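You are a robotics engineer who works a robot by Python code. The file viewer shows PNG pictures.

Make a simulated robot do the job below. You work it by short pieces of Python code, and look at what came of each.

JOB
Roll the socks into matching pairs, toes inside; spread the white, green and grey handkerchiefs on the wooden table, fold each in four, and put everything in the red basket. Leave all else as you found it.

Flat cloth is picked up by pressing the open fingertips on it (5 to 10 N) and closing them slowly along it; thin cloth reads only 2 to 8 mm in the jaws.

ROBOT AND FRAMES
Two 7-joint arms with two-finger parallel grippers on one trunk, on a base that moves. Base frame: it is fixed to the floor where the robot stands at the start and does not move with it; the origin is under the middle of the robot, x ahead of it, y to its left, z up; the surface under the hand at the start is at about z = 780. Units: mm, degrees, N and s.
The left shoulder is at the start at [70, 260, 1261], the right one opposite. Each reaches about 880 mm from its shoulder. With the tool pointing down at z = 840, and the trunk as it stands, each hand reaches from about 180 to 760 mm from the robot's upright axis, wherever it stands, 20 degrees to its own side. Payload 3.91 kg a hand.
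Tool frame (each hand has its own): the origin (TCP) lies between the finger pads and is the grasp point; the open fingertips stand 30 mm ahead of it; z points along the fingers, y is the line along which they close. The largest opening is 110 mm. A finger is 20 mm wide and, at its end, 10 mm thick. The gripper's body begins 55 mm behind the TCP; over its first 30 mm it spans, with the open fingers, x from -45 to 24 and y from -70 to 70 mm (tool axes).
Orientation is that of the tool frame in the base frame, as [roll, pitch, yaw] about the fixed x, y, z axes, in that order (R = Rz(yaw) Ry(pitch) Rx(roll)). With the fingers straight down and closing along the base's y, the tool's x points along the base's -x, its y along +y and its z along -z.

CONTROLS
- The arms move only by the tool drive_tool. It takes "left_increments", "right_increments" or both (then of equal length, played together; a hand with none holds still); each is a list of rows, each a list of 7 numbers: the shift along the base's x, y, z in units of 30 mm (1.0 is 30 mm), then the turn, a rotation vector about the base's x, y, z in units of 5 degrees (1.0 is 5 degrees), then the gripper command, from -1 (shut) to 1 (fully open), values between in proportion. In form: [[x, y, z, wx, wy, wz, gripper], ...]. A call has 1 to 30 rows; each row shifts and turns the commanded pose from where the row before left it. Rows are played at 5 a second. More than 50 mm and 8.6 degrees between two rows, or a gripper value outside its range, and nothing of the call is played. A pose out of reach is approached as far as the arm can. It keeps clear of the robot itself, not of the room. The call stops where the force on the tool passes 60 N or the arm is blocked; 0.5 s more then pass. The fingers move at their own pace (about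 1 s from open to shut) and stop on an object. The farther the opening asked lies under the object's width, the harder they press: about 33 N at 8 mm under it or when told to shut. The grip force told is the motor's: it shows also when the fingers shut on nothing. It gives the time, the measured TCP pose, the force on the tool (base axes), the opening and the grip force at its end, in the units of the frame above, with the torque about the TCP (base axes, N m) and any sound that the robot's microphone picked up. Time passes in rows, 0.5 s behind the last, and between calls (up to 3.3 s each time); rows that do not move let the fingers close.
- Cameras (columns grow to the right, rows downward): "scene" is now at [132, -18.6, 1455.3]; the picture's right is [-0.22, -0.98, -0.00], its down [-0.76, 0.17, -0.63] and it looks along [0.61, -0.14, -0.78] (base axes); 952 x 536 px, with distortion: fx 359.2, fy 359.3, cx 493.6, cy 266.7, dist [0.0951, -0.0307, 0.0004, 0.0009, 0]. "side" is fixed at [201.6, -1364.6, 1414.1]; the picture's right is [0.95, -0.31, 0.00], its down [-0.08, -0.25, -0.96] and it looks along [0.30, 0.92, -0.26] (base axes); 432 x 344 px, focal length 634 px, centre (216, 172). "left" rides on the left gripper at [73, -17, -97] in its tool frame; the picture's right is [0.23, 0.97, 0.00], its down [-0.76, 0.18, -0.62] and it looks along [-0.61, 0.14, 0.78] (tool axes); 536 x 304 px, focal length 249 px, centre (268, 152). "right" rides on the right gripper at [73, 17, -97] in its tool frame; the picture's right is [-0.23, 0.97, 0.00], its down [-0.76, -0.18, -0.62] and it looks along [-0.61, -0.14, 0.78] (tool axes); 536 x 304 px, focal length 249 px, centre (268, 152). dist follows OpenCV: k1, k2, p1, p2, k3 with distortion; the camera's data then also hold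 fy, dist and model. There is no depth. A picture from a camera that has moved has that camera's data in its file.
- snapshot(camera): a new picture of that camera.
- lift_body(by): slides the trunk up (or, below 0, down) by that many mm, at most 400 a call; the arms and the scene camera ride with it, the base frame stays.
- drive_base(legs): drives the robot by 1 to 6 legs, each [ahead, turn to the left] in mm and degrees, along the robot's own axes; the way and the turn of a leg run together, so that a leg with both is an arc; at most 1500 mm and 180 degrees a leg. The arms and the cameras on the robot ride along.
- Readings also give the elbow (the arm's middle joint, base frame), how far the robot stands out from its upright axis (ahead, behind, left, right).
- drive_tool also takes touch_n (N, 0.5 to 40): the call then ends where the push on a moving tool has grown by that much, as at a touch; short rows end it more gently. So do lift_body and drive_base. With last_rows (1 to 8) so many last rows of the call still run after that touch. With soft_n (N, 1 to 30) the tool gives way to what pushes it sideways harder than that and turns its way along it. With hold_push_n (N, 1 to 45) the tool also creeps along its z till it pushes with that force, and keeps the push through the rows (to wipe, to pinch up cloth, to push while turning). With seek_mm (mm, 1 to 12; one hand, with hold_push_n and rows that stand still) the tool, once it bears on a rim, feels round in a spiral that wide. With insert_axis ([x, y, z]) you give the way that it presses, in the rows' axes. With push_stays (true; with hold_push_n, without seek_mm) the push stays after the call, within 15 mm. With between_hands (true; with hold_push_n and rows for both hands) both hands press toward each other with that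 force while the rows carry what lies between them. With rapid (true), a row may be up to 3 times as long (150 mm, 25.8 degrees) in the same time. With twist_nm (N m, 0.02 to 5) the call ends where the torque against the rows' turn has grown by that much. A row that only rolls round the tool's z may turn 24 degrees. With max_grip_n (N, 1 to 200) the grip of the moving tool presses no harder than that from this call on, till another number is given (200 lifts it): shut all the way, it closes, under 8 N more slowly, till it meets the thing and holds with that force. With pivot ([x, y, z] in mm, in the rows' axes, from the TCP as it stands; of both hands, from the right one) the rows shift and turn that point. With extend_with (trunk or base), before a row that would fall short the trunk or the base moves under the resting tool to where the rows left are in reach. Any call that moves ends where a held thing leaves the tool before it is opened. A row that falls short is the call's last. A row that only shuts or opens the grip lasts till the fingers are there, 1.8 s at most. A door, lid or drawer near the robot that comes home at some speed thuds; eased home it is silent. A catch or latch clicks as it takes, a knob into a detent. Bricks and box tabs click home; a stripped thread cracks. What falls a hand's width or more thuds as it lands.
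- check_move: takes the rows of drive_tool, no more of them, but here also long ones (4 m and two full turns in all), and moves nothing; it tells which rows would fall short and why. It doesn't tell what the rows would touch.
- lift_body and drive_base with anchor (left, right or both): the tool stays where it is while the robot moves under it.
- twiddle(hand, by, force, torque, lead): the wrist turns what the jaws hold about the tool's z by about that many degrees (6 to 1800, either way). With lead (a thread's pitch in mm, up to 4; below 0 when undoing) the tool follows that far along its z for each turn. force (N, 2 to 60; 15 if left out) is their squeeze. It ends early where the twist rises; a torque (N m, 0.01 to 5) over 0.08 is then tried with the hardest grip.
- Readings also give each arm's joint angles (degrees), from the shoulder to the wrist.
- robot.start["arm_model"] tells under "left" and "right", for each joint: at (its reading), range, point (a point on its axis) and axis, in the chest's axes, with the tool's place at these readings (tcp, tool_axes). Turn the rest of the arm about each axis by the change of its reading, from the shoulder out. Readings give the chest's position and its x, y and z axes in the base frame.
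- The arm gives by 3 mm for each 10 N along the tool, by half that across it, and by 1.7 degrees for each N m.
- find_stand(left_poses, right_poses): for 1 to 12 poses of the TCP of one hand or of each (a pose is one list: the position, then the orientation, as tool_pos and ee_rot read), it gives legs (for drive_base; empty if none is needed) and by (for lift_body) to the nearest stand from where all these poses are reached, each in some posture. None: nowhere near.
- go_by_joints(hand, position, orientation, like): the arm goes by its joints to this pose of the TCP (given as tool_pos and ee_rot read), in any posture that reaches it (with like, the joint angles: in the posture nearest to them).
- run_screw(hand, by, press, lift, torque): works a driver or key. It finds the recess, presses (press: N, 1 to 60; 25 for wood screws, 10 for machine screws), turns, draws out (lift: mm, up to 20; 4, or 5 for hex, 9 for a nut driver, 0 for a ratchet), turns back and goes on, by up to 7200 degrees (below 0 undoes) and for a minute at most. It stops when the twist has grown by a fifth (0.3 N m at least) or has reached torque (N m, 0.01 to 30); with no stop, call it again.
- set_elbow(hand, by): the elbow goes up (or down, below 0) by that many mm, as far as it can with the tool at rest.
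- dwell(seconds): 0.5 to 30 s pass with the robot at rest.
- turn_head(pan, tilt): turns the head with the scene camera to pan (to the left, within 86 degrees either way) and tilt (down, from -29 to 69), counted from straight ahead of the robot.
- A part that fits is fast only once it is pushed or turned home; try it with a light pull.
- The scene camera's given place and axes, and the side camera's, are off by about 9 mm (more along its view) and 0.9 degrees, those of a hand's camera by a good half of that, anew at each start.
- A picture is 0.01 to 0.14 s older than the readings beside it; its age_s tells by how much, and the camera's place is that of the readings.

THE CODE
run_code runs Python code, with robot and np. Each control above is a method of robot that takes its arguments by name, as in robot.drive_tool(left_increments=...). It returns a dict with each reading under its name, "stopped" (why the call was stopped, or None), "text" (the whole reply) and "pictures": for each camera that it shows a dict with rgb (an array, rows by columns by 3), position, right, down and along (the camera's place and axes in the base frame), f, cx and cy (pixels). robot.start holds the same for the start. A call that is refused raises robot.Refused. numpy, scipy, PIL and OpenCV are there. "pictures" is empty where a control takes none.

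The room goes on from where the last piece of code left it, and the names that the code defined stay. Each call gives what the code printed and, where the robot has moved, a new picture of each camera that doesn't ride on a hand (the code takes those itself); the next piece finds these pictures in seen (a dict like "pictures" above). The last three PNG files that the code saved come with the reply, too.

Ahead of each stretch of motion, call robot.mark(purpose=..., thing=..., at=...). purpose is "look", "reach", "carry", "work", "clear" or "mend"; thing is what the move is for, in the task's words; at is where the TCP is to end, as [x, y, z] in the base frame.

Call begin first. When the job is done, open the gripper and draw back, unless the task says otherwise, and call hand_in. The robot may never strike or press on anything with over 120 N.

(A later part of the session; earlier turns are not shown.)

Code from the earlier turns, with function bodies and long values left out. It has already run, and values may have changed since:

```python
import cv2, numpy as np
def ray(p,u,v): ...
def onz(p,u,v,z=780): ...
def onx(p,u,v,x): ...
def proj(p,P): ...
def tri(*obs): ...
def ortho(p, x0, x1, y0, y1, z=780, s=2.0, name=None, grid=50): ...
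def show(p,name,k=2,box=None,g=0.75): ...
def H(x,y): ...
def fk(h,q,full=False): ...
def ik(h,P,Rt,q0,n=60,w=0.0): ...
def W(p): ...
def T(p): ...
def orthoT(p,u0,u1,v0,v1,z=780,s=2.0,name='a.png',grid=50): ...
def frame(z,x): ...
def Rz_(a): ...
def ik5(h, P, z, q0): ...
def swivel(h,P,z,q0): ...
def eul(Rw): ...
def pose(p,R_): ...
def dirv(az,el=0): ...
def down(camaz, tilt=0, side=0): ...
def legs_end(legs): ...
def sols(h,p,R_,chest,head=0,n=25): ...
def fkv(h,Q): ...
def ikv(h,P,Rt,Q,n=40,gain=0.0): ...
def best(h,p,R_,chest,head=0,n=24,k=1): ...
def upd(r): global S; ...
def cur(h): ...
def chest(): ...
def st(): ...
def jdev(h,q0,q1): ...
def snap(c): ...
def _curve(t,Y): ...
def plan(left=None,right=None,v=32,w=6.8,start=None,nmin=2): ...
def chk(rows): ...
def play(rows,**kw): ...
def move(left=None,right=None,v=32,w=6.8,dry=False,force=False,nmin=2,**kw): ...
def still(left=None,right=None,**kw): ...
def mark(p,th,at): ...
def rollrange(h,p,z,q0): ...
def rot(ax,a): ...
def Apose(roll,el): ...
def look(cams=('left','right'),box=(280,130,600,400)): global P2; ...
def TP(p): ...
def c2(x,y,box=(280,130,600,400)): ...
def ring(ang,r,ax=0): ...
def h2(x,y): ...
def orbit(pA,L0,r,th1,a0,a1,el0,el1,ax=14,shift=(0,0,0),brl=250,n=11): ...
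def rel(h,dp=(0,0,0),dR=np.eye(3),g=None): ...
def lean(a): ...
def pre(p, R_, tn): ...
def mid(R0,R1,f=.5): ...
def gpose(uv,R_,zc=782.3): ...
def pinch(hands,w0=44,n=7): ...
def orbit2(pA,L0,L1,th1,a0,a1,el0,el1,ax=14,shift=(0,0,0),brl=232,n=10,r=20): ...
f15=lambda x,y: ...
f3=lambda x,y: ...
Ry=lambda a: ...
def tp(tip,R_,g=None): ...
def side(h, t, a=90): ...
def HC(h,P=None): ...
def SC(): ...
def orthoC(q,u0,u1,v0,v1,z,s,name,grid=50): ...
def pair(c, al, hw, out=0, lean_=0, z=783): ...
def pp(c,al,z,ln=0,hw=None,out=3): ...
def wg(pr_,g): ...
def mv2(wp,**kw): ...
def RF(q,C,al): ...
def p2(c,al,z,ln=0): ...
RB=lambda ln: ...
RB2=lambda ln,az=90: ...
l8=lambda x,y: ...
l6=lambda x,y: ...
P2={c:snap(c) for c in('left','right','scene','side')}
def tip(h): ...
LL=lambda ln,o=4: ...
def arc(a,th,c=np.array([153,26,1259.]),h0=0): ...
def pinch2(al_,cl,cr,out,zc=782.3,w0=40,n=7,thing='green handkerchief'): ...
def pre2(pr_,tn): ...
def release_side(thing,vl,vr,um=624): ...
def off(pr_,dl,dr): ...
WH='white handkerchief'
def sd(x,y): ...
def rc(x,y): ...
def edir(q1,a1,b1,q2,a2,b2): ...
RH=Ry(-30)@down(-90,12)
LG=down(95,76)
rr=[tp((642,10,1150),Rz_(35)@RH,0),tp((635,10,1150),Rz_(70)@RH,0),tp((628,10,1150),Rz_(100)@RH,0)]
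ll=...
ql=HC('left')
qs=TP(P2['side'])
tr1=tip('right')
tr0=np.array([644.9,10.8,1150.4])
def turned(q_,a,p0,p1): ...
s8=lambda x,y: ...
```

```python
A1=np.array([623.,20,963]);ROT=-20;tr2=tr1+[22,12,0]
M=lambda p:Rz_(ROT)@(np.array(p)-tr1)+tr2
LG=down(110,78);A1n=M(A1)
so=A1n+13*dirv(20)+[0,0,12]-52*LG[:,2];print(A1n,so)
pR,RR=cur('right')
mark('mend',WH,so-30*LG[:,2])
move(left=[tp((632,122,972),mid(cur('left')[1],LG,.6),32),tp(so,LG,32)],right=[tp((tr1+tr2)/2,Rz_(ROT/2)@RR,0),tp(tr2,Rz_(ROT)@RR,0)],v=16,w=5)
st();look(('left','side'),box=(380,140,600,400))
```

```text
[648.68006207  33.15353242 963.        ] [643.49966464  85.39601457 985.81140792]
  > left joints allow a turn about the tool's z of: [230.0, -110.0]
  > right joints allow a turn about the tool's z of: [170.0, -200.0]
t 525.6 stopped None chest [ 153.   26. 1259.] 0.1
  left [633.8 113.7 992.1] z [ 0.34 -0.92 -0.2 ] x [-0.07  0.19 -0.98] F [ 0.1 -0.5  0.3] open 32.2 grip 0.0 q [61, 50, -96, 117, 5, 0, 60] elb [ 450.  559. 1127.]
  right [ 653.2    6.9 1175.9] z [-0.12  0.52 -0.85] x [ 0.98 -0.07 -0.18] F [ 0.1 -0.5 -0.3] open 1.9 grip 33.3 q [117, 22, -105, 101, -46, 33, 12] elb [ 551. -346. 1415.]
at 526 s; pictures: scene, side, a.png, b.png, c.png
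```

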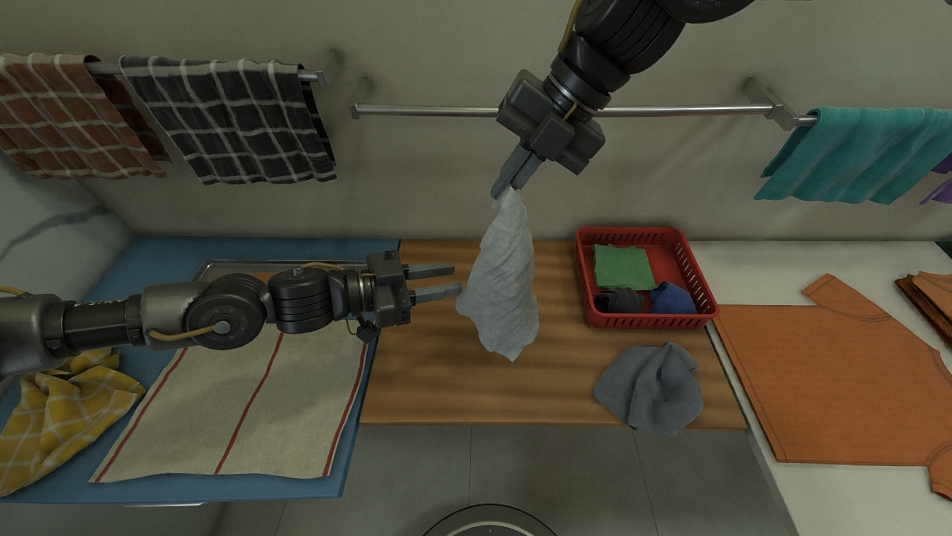

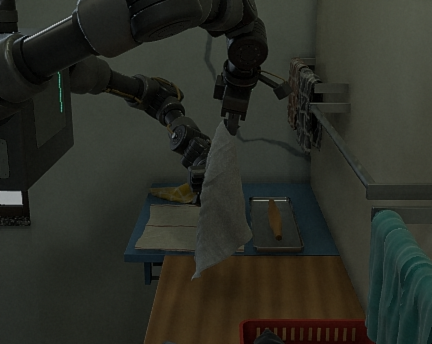

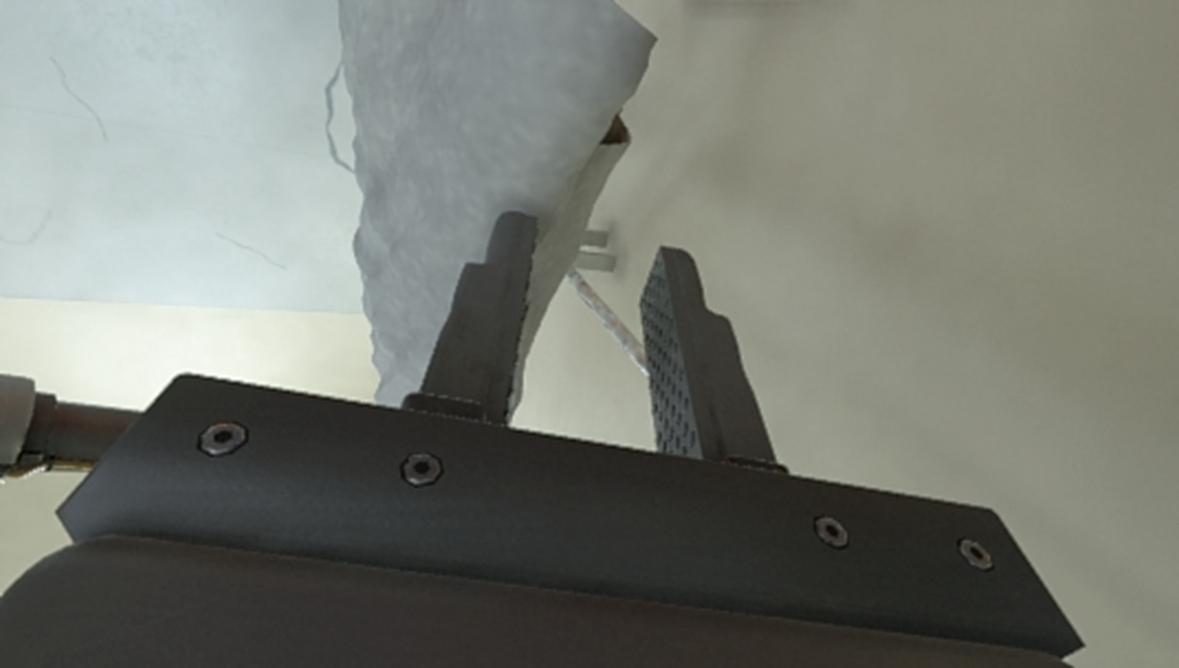

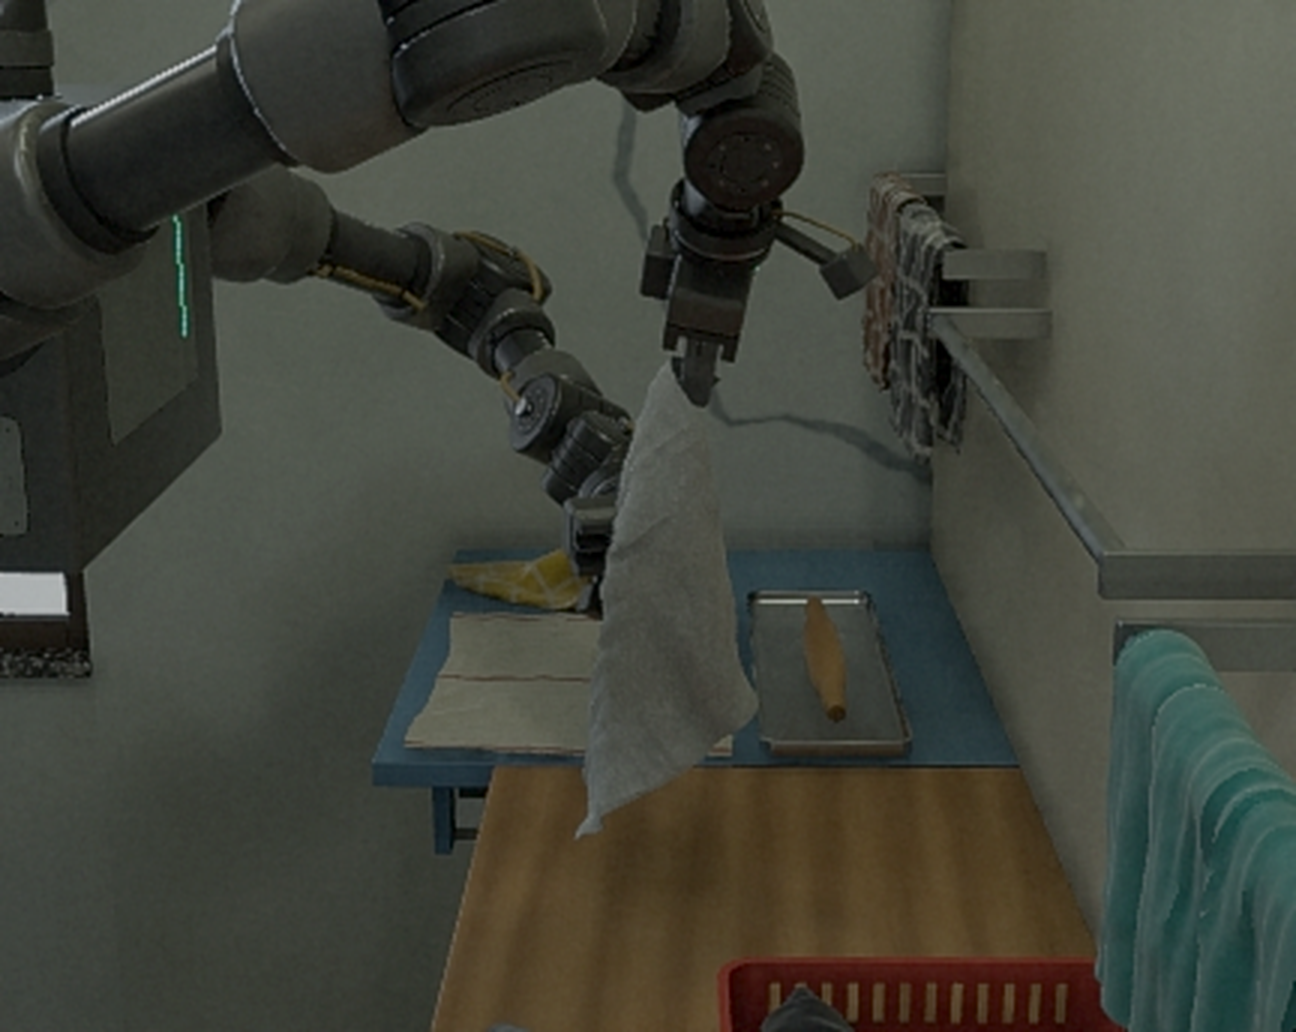

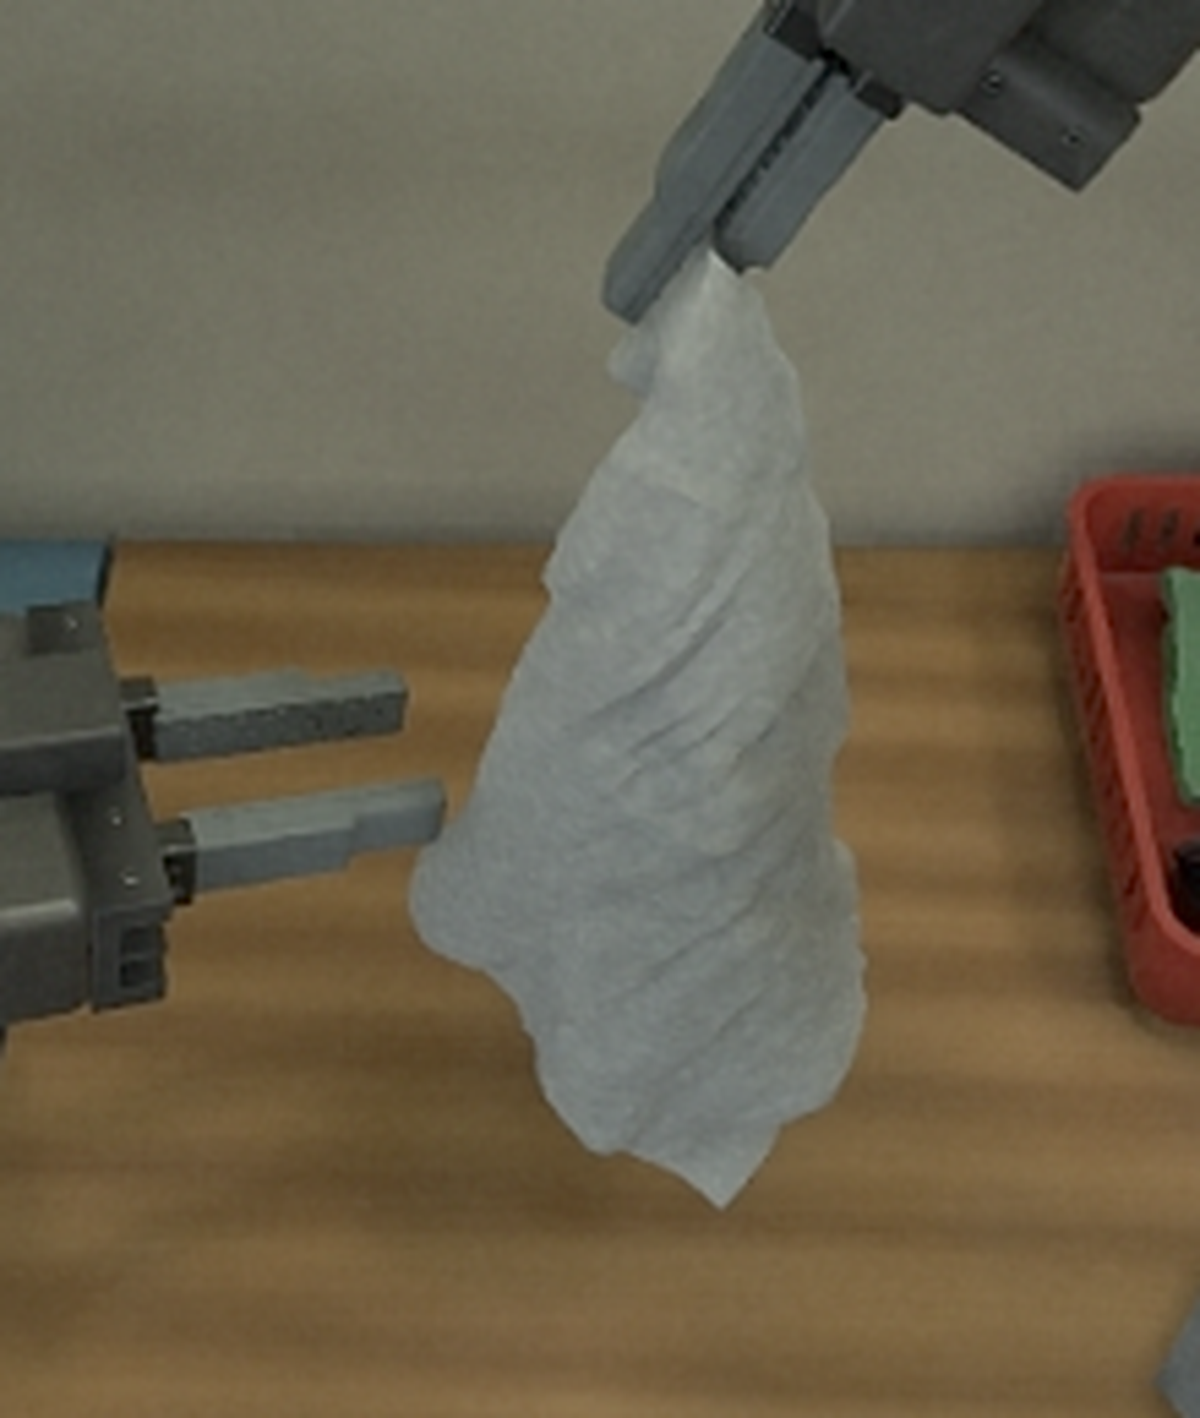

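```python
ql2=HC('left')
for nm,X in[('A1',A1),('B2',(648,-8,926)),('fold',(688,-20,945)),('lobe',(568,57,922))]:
    print(nm,M(X).round(),((proj(ql2,M(X))+.5)*2.2).round(),(cur('left')[1].T@(M(X)-tip('left'))).round())
for a in(-10,-20,-30):
    print(a,'B2',tri((ql2,*h2(657,38)),(turned(ql,a,tr1,tip('right')),*h2(563,97))))
show(P2['left'],'a.png',8,(200,0,340,140));show(P2['right'],'b.png',2.2)
```

```text
A1 [649.  33. 963.] [[562. 137.]] [ 12. -14.  55.]
B2 [663.  -2. 926.] [[586.  19.]] [ 41. -13.  99.]
fold [696. -27. 945.] [[624.  86.]] [ 15.  10. 130.]
lobe [610.  87. 922.] [[511. -64.]] [ 65. -32.   1.]
-10 B2 (array([670.10251301,  40.48669029, 926.03075453]), [2.3, 2.3])
-20 B2 (array([672.64961027,  35.96750754, 925.88750968]), [2.1, 2.1])
-30 B2 (array([674.76399   ,  32.17051861, 925.7569371 ]), [2.0, 2.0])
at 526 s; pictures: a.png, b.png
```

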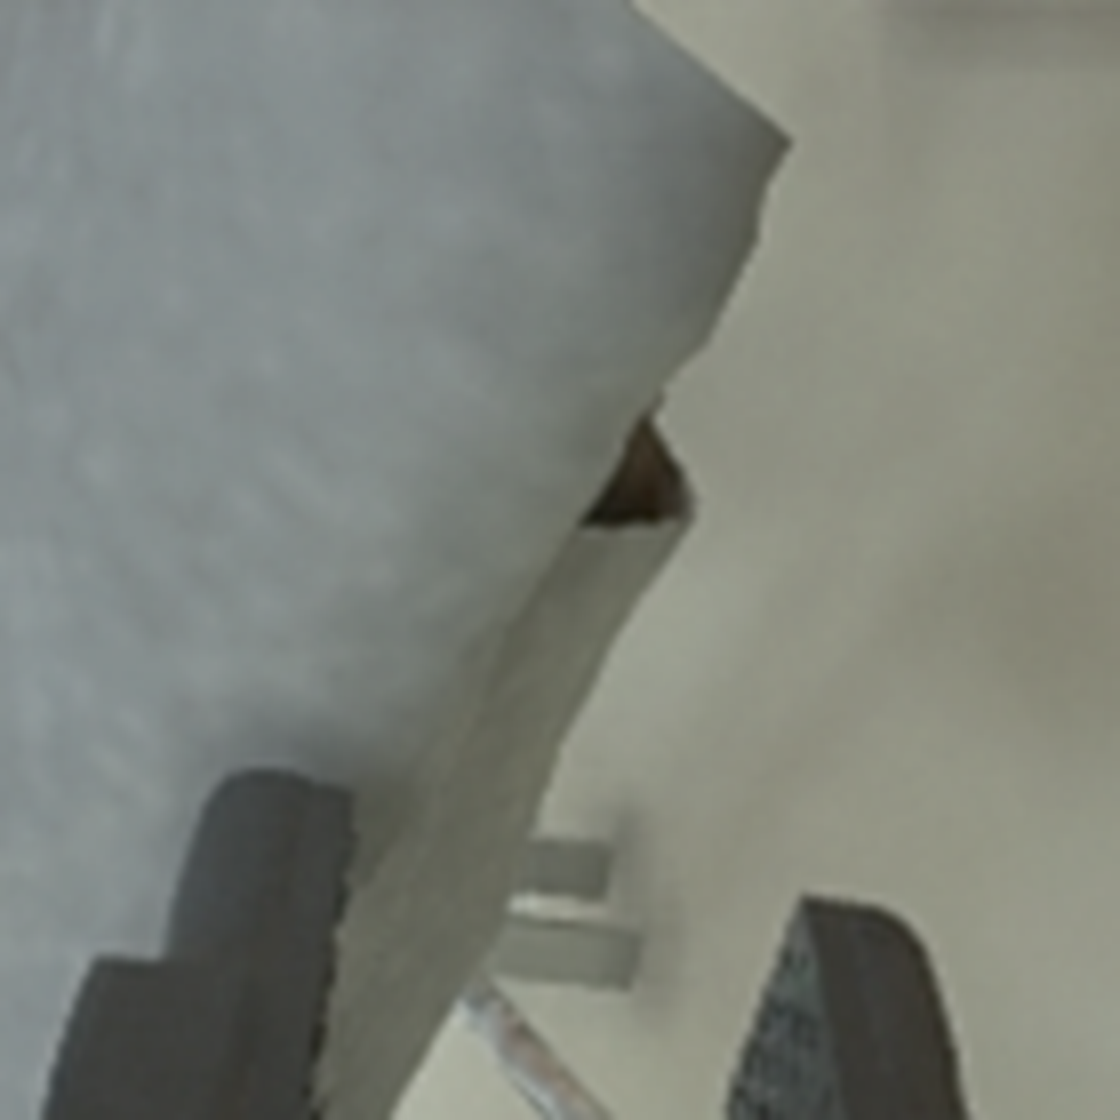

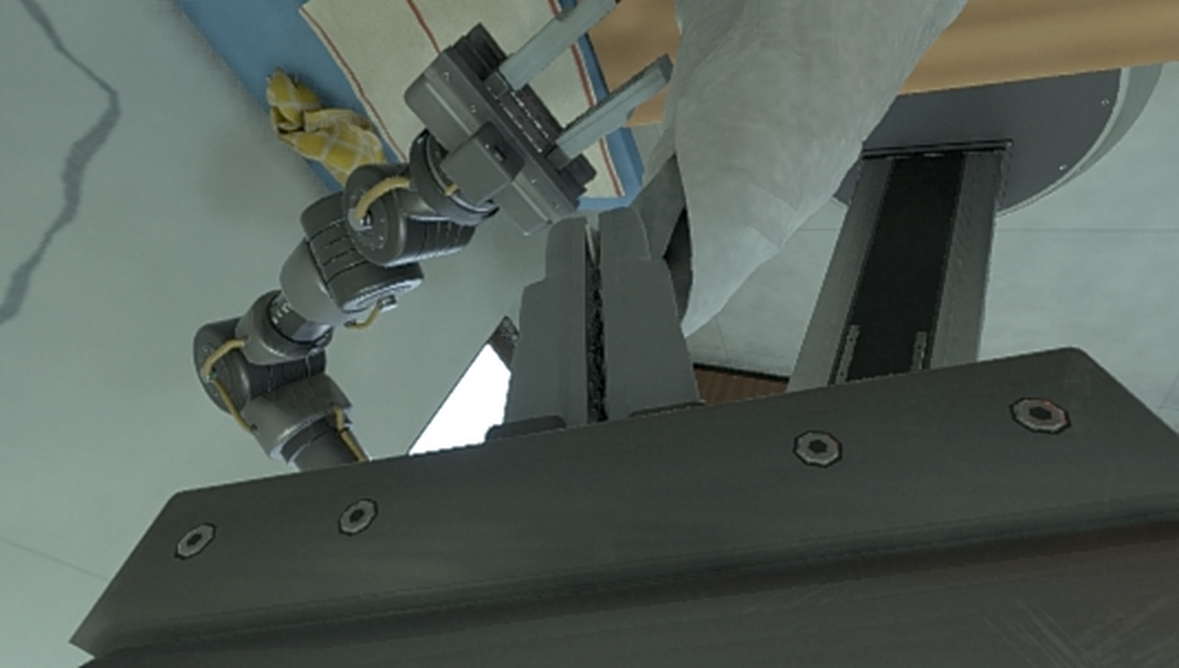

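```python
upd(robot.dwell(seconds=1.0));st();look(('left','side'),box=(380,140,600,400))
```

```text
t 529.2 stopped None chest [ 153.   26. 1259.] 0.1
  left [633.9 113.6 992.1] z [ 0.33 -0.92 -0.2 ] x [-0.07  0.19 -0.98] F [ 0.2 -0.7  0.3] open 32.2 grip 0.1 q [61, 50, -96, 117, 5, 1, 60] elb [ 450.  559. 1127.]
  right [ 653.5    6.6 1175.6] z [-0.12  0.52 -0.85] x [ 0.98 -0.07 -0.18] F [-0.  -0.8 -0.4] open 1.9 grip 32.7 q [117, 22, -105, 100, -46, 33, 11] elb [ 551. -346. 1415.]
at 529 s; pictures: scene, side, a.png, b.png, c.png
```

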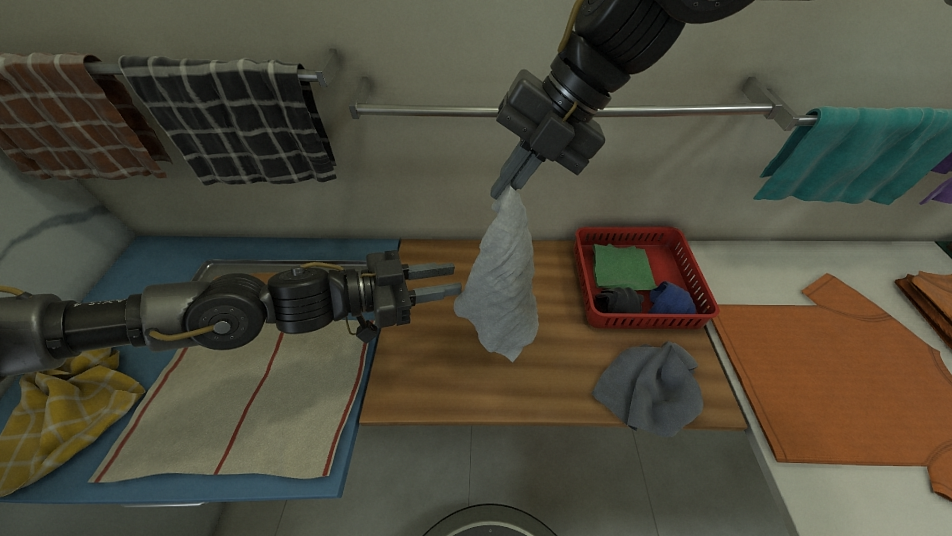

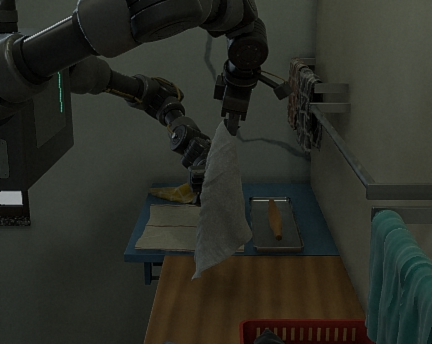

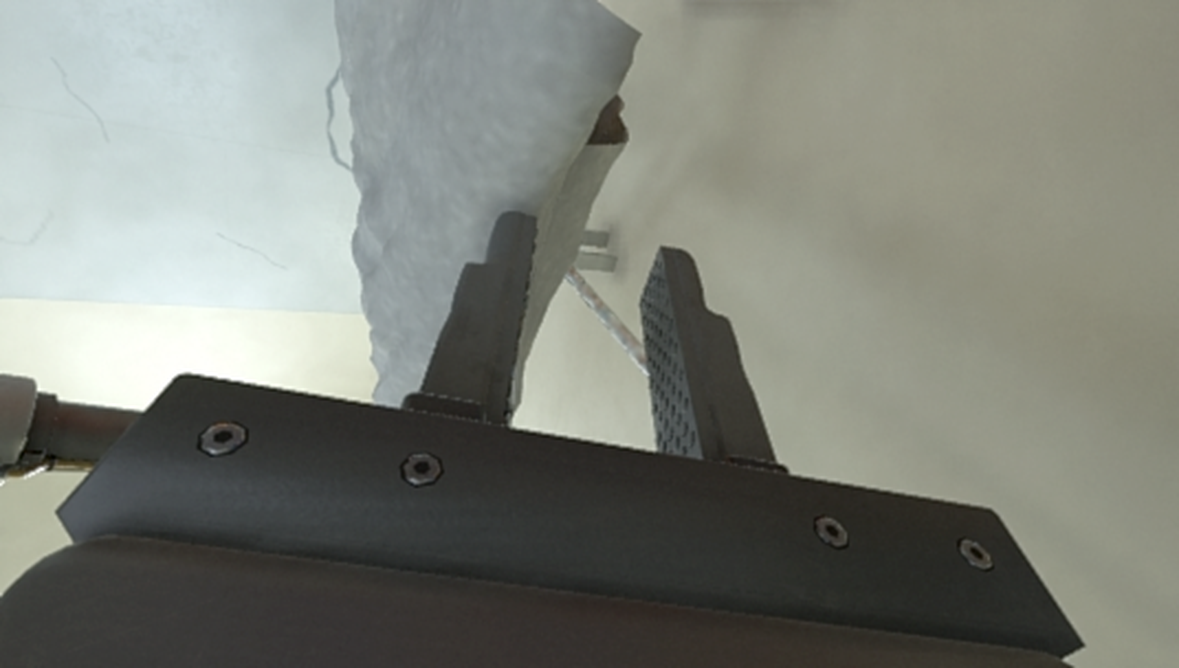

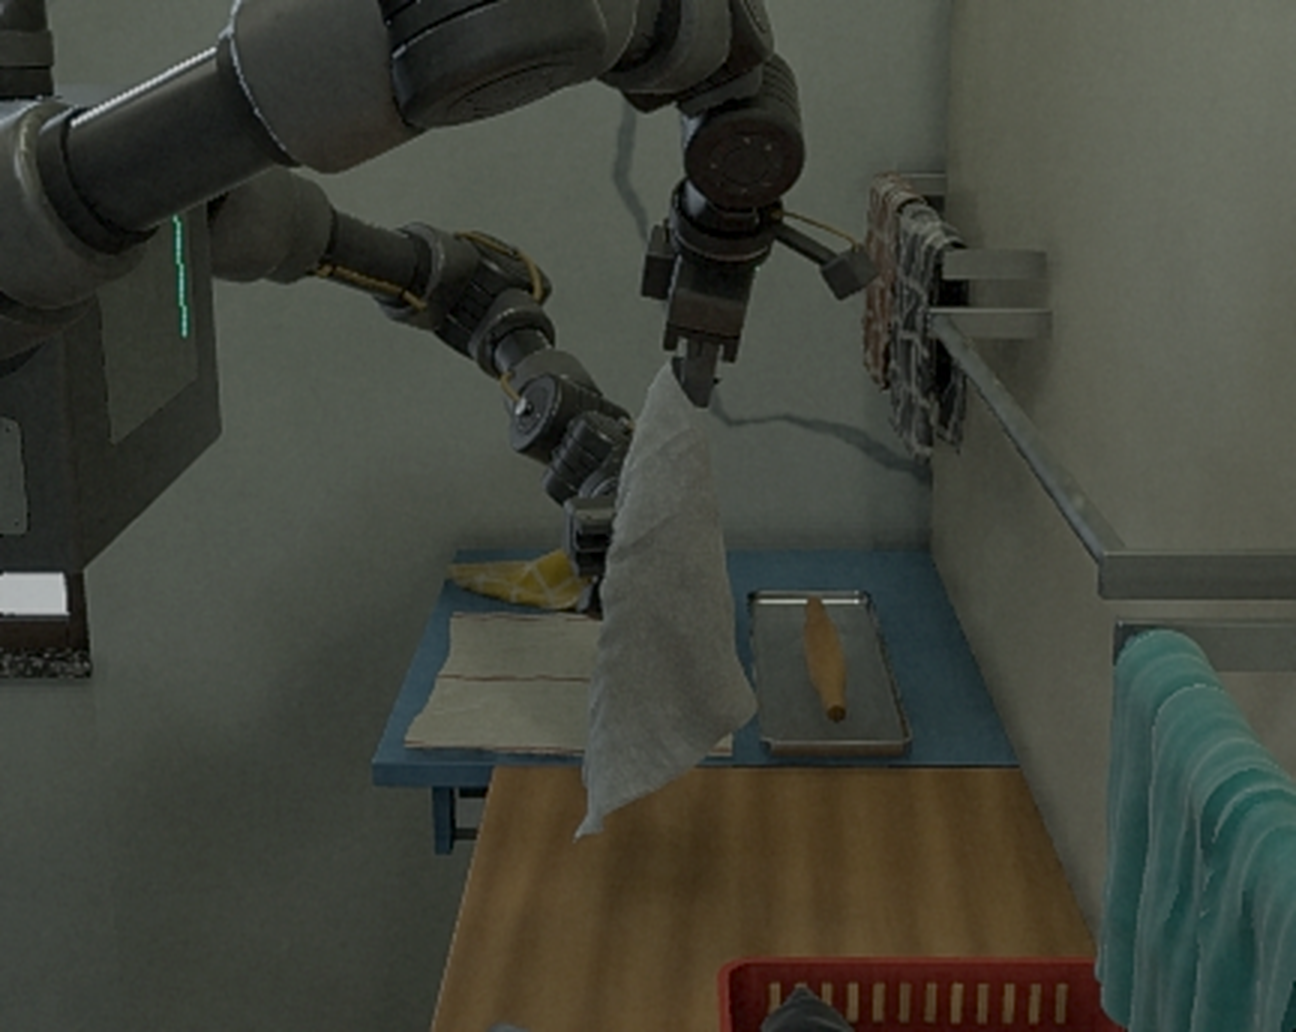

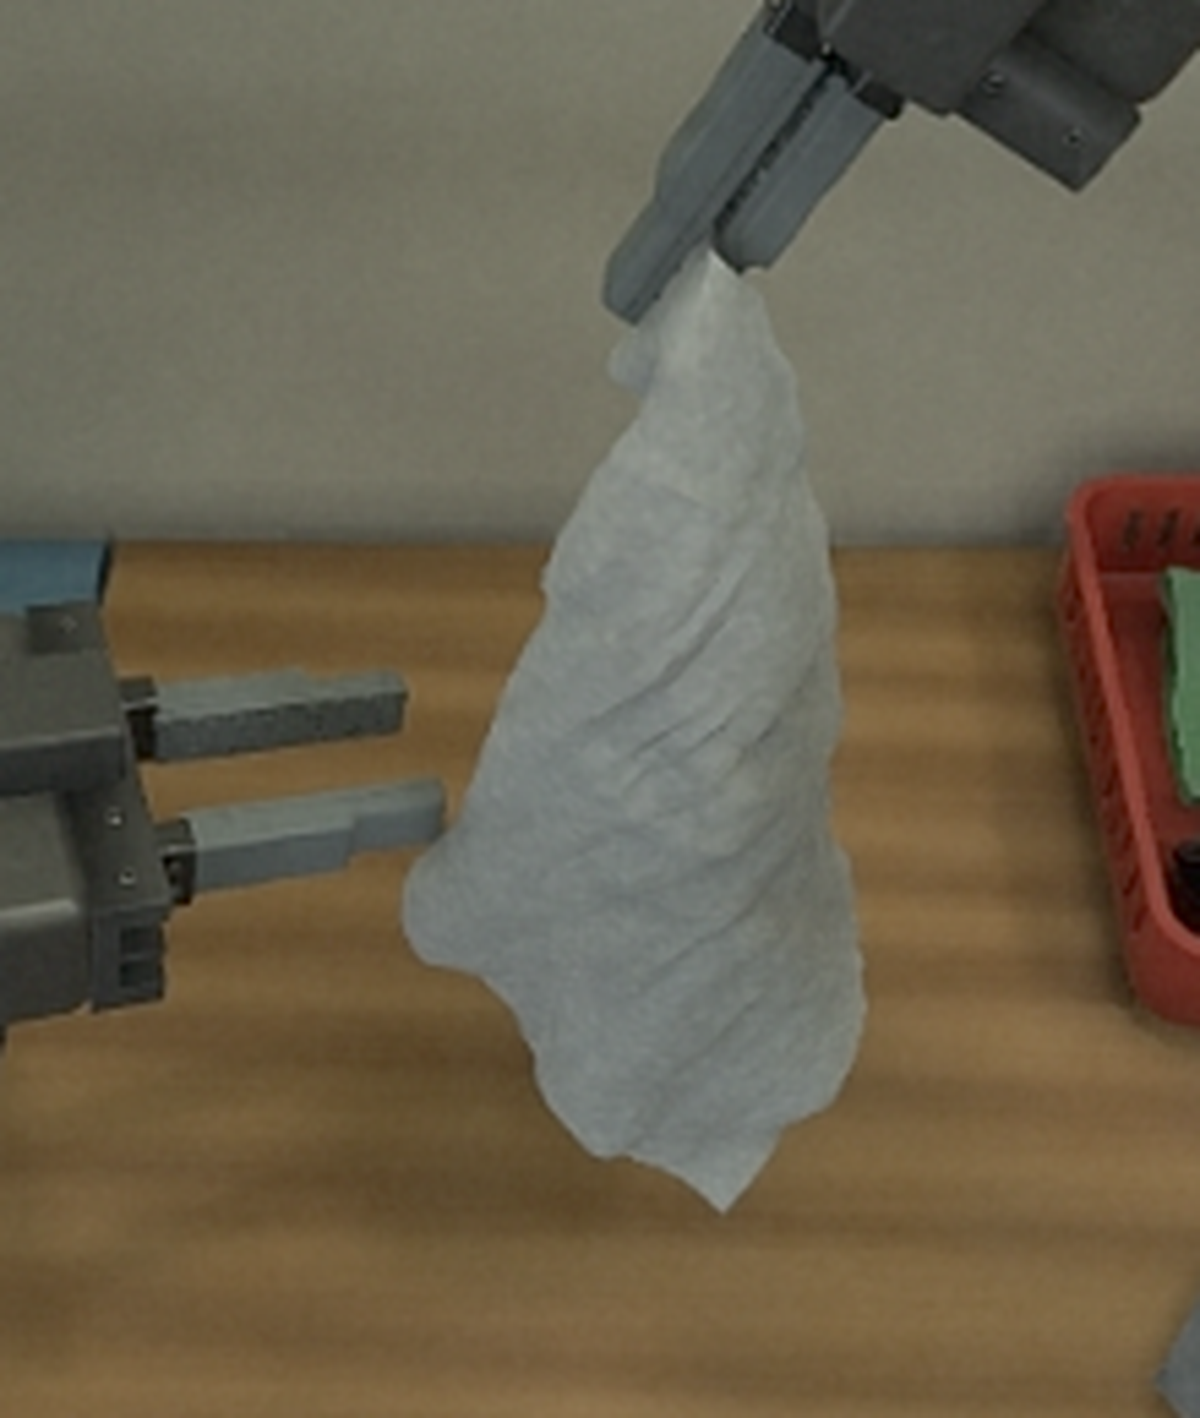

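```python
pR,RR=cur('right');RH2=down(100,-45);print(RH2.round(2))
LG=down(82,76)
rr=[tp((648,15,1150),mid(RR,RH2,.33),0),tp((644,10,1152),mid(RR,RH2,.66),0),tp((640,5,1155),RH2,0)]
ll=[tp((640,125,975),mid(cur('left')[1],LG,.3),32),tp((655,145,955),mid(cur('left')[1],LG,.7),32),tp((665,135,940),LG,32)]
mark('mend',WH,rr[-1][0])
move(left=ll,right=rr,v=24,w=7)
upd(robot.dwell(seconds=0.6))
st();look(('left','side'),box=(380,140,600,400))
```

```text
[[-0.12  0.98 -0.12]
 [ 0.7   0.17  0.7 ]
 [ 0.71  0.   -0.71]]
  > left joints allow a turn about the tool's z of: [250.0, -150.0]
  > right joints allow a turn about the tool's z of: [270.0, -90.0]
t 533.4 stopped None chest [ 153.   26. 1260.] 0.1
  left [668.9 163.  947.5] z [-0.13 -0.96 -0.24] x [ 0.03  0.24 -0.97] F [ 0.2 -0.2  0.6] open 32.2 grip 0.0 q [70, 44, -102, 86, -11, 47, 52] elb [ 495.  525. 1150.]
  right [ 643.6  -16.1 1175.8] z [-0.12  0.7  -0.71] x [-0.13  0.69  0.71] F [-0.1 -0.9 -0.6] open 1.9 grip 32.9 q [119, 30, -116, 108, -24, 31, -92] elb [ 527. -402. 1413.]
at 534 s; pictures: scene, side, a.png, b.png, c.png
```

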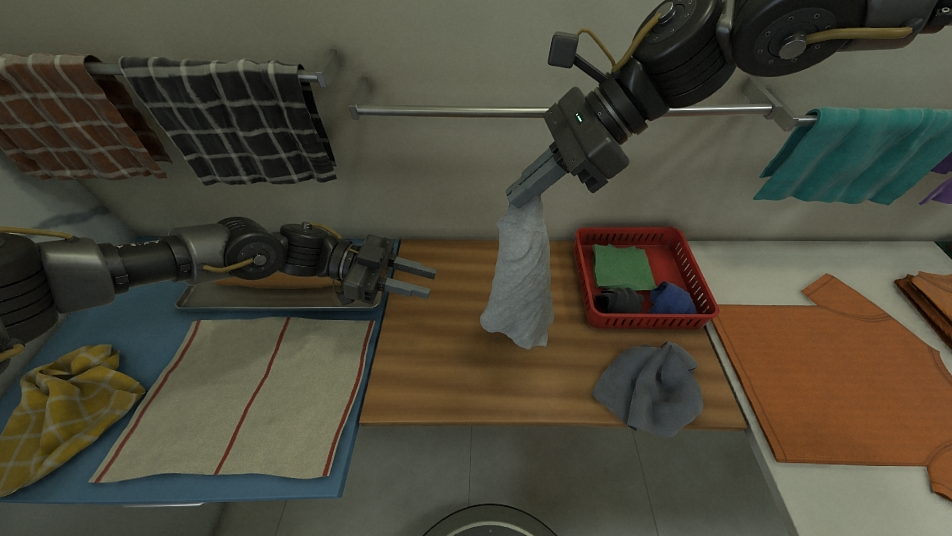

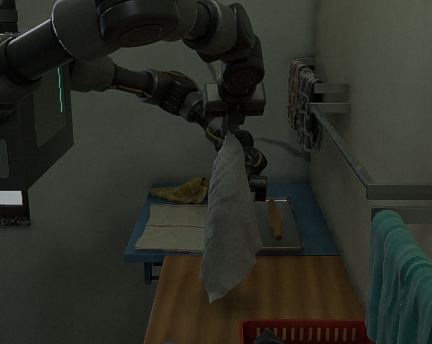

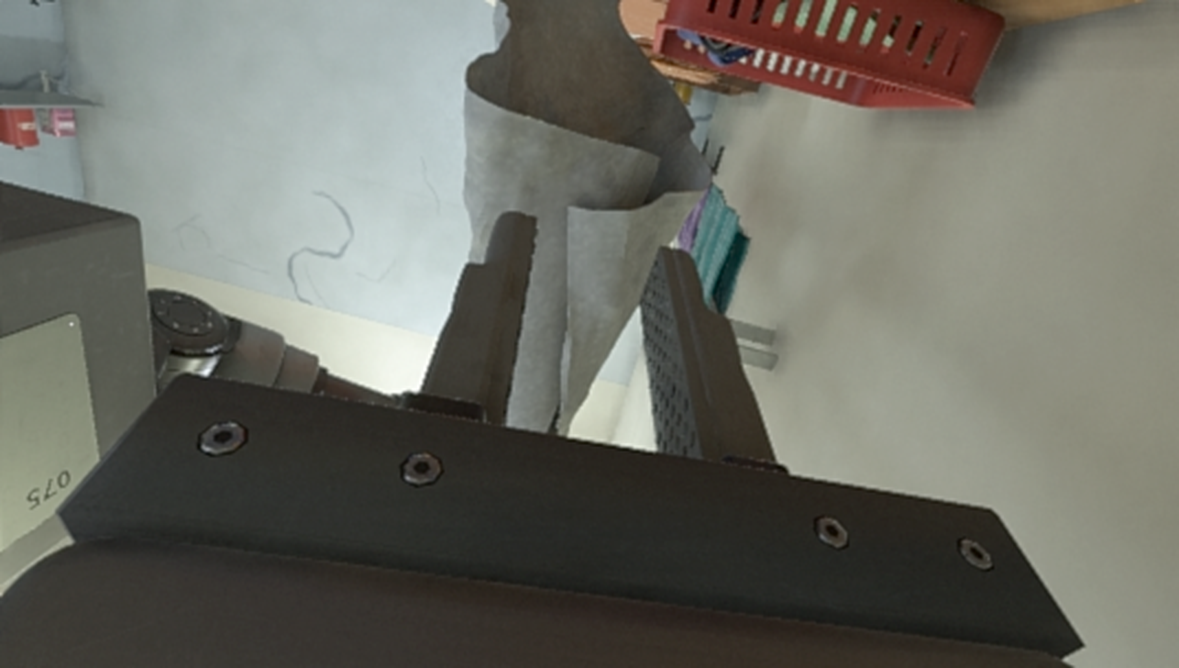

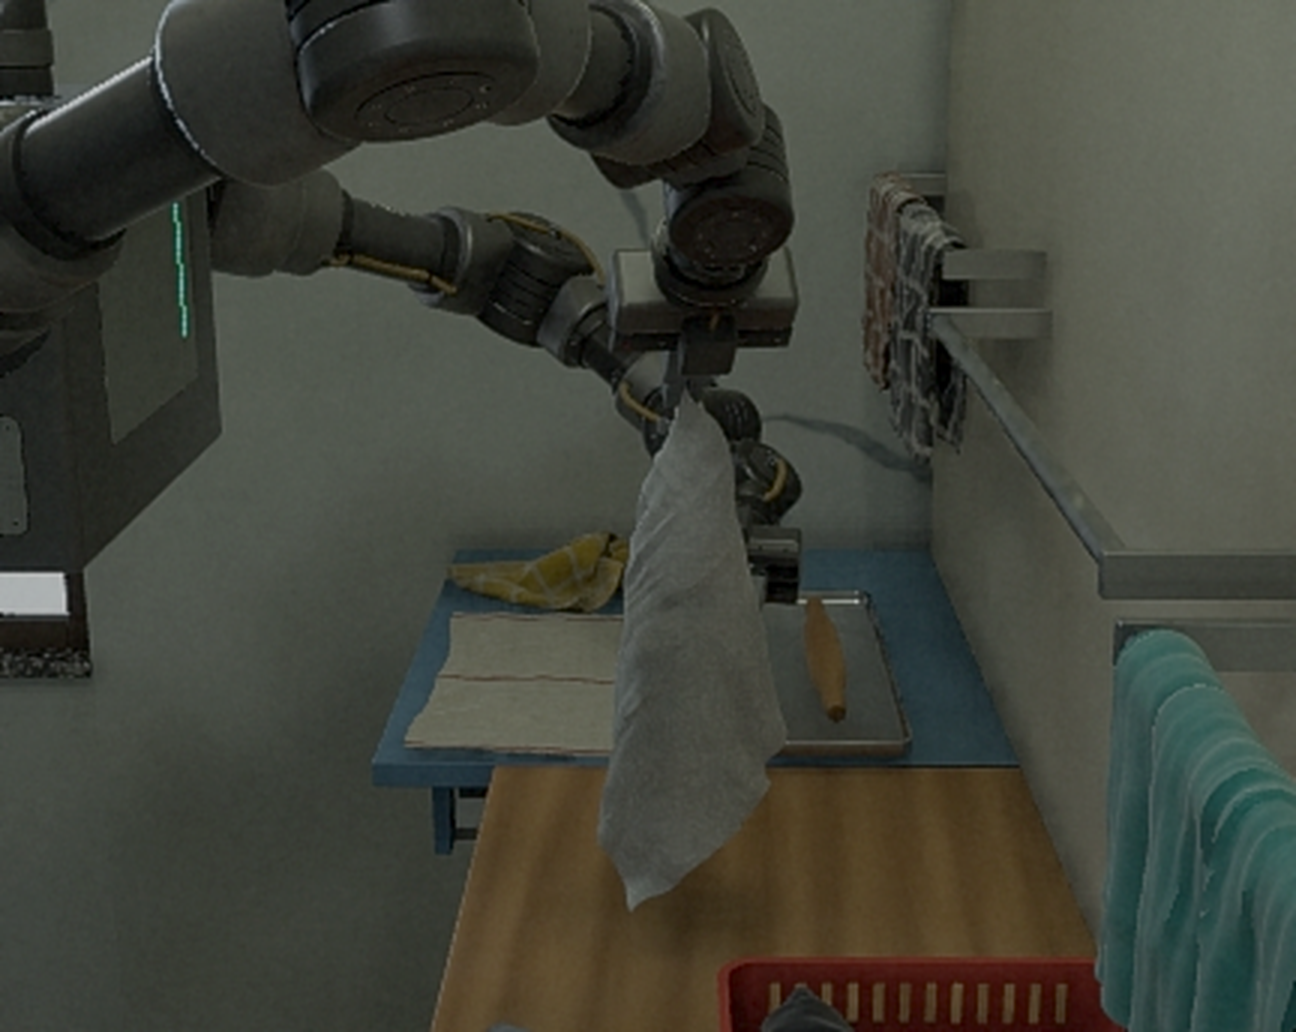

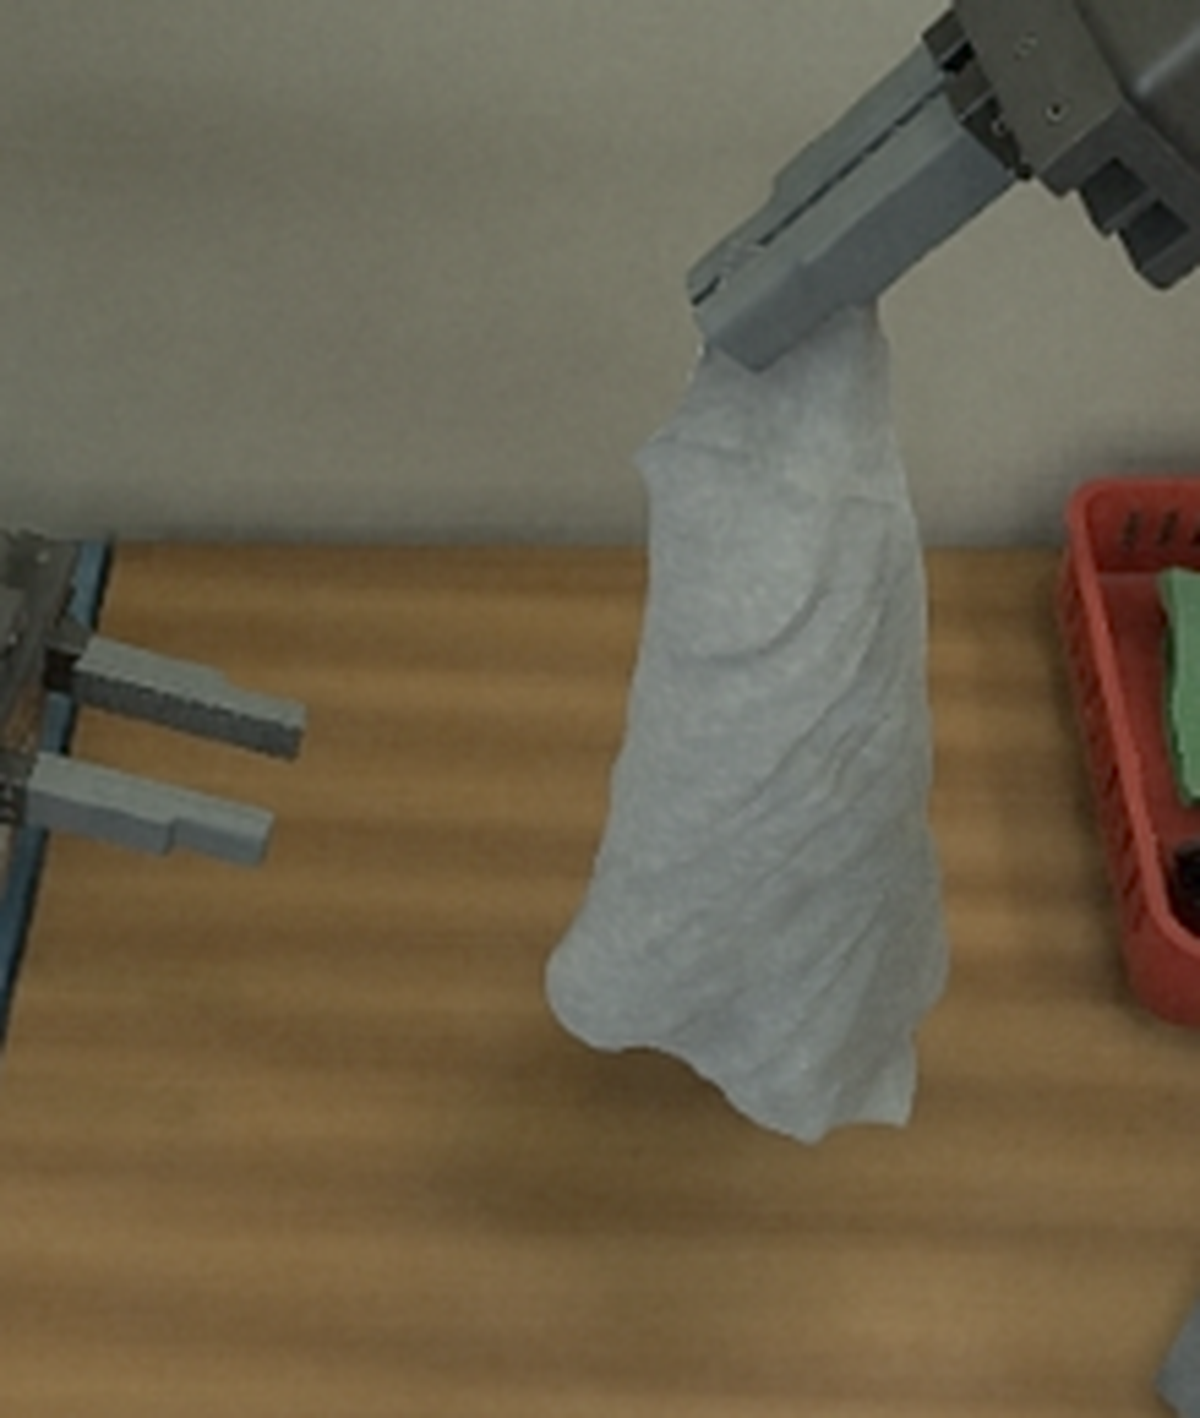

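```python
ql=HC('left');qs=TP(P2['side']);tr1=tip('right');print(tr1,ql['position'])
for nm,px in[('A1',(568,206)),('B2',(660,157)),('fold',(711,183)),('lobe',(466,80))]:
    o,r=ray(ql,*h2(*px));print(nm,[((o+r*t).round().tolist(),round(np.linalg.norm(o+r*t-tr1))) for t in(230,250,270,290,310)])
print('fold',tri((ql,*h2(711,183)),(qs,(787+.5)/3-.5+.4,(742+.5)/3-.5+3)))
print('lobe',tri((ql,*h2(467,78)),(SC(),*c2(560,1020,(380,140,600,400)))))
show(P2['left'],'a.png',7,(190,10,350,200));show(P2['right'],'b.png',2.2)
```

```text
[ 639.97125017    4.79877912 1154.62414316] [666.71261596 276.15898857 899.35771963]
A1 [([649.0, 51.0, 944.0], 216), ([647.0, 32.0, 948.0], 209), ([646.0, 12.0, 951.0], 203), ([644.0, -7.0, 955.0], 200), ([643.0, -27.0, 959.0], 198)]
B2 [([680.0, 47.0, 917.0], 245), ([681.0, 27.0, 919.0], 241), ([683.0, 7.0, 920.0], 238), ([684.0, -12.0, 922.0], 238), ([685.0, -32.0, 923.0], 239)]
fold [([702.0, 50.0, 922.0], 245), ([705.0, 30.0, 924.0], 241), ([708.0, 11.0, 926.0], 239), ([712.0, -9.0, 928.0], 238), ([715.0, -29.0, 930.0], 239)]
lobe [([602.0, 55.0, 906.0], 256), ([597.0, 36.0, 907.0], 253), ([591.0, 17.0, 908.0], 252), ([586.0, -2.0, 908.0], 253), ([580.0, -21.0, 909.0], 254)]
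fold (array([713.59576286, -32.15703199, 928.899492  ]), [1.9, 1.9])
lobe (array([600.18878273,  42.9457335 , 906.47885326]), [1.2, 1.2])
at 534 s; pictures: a.png, b.png
```

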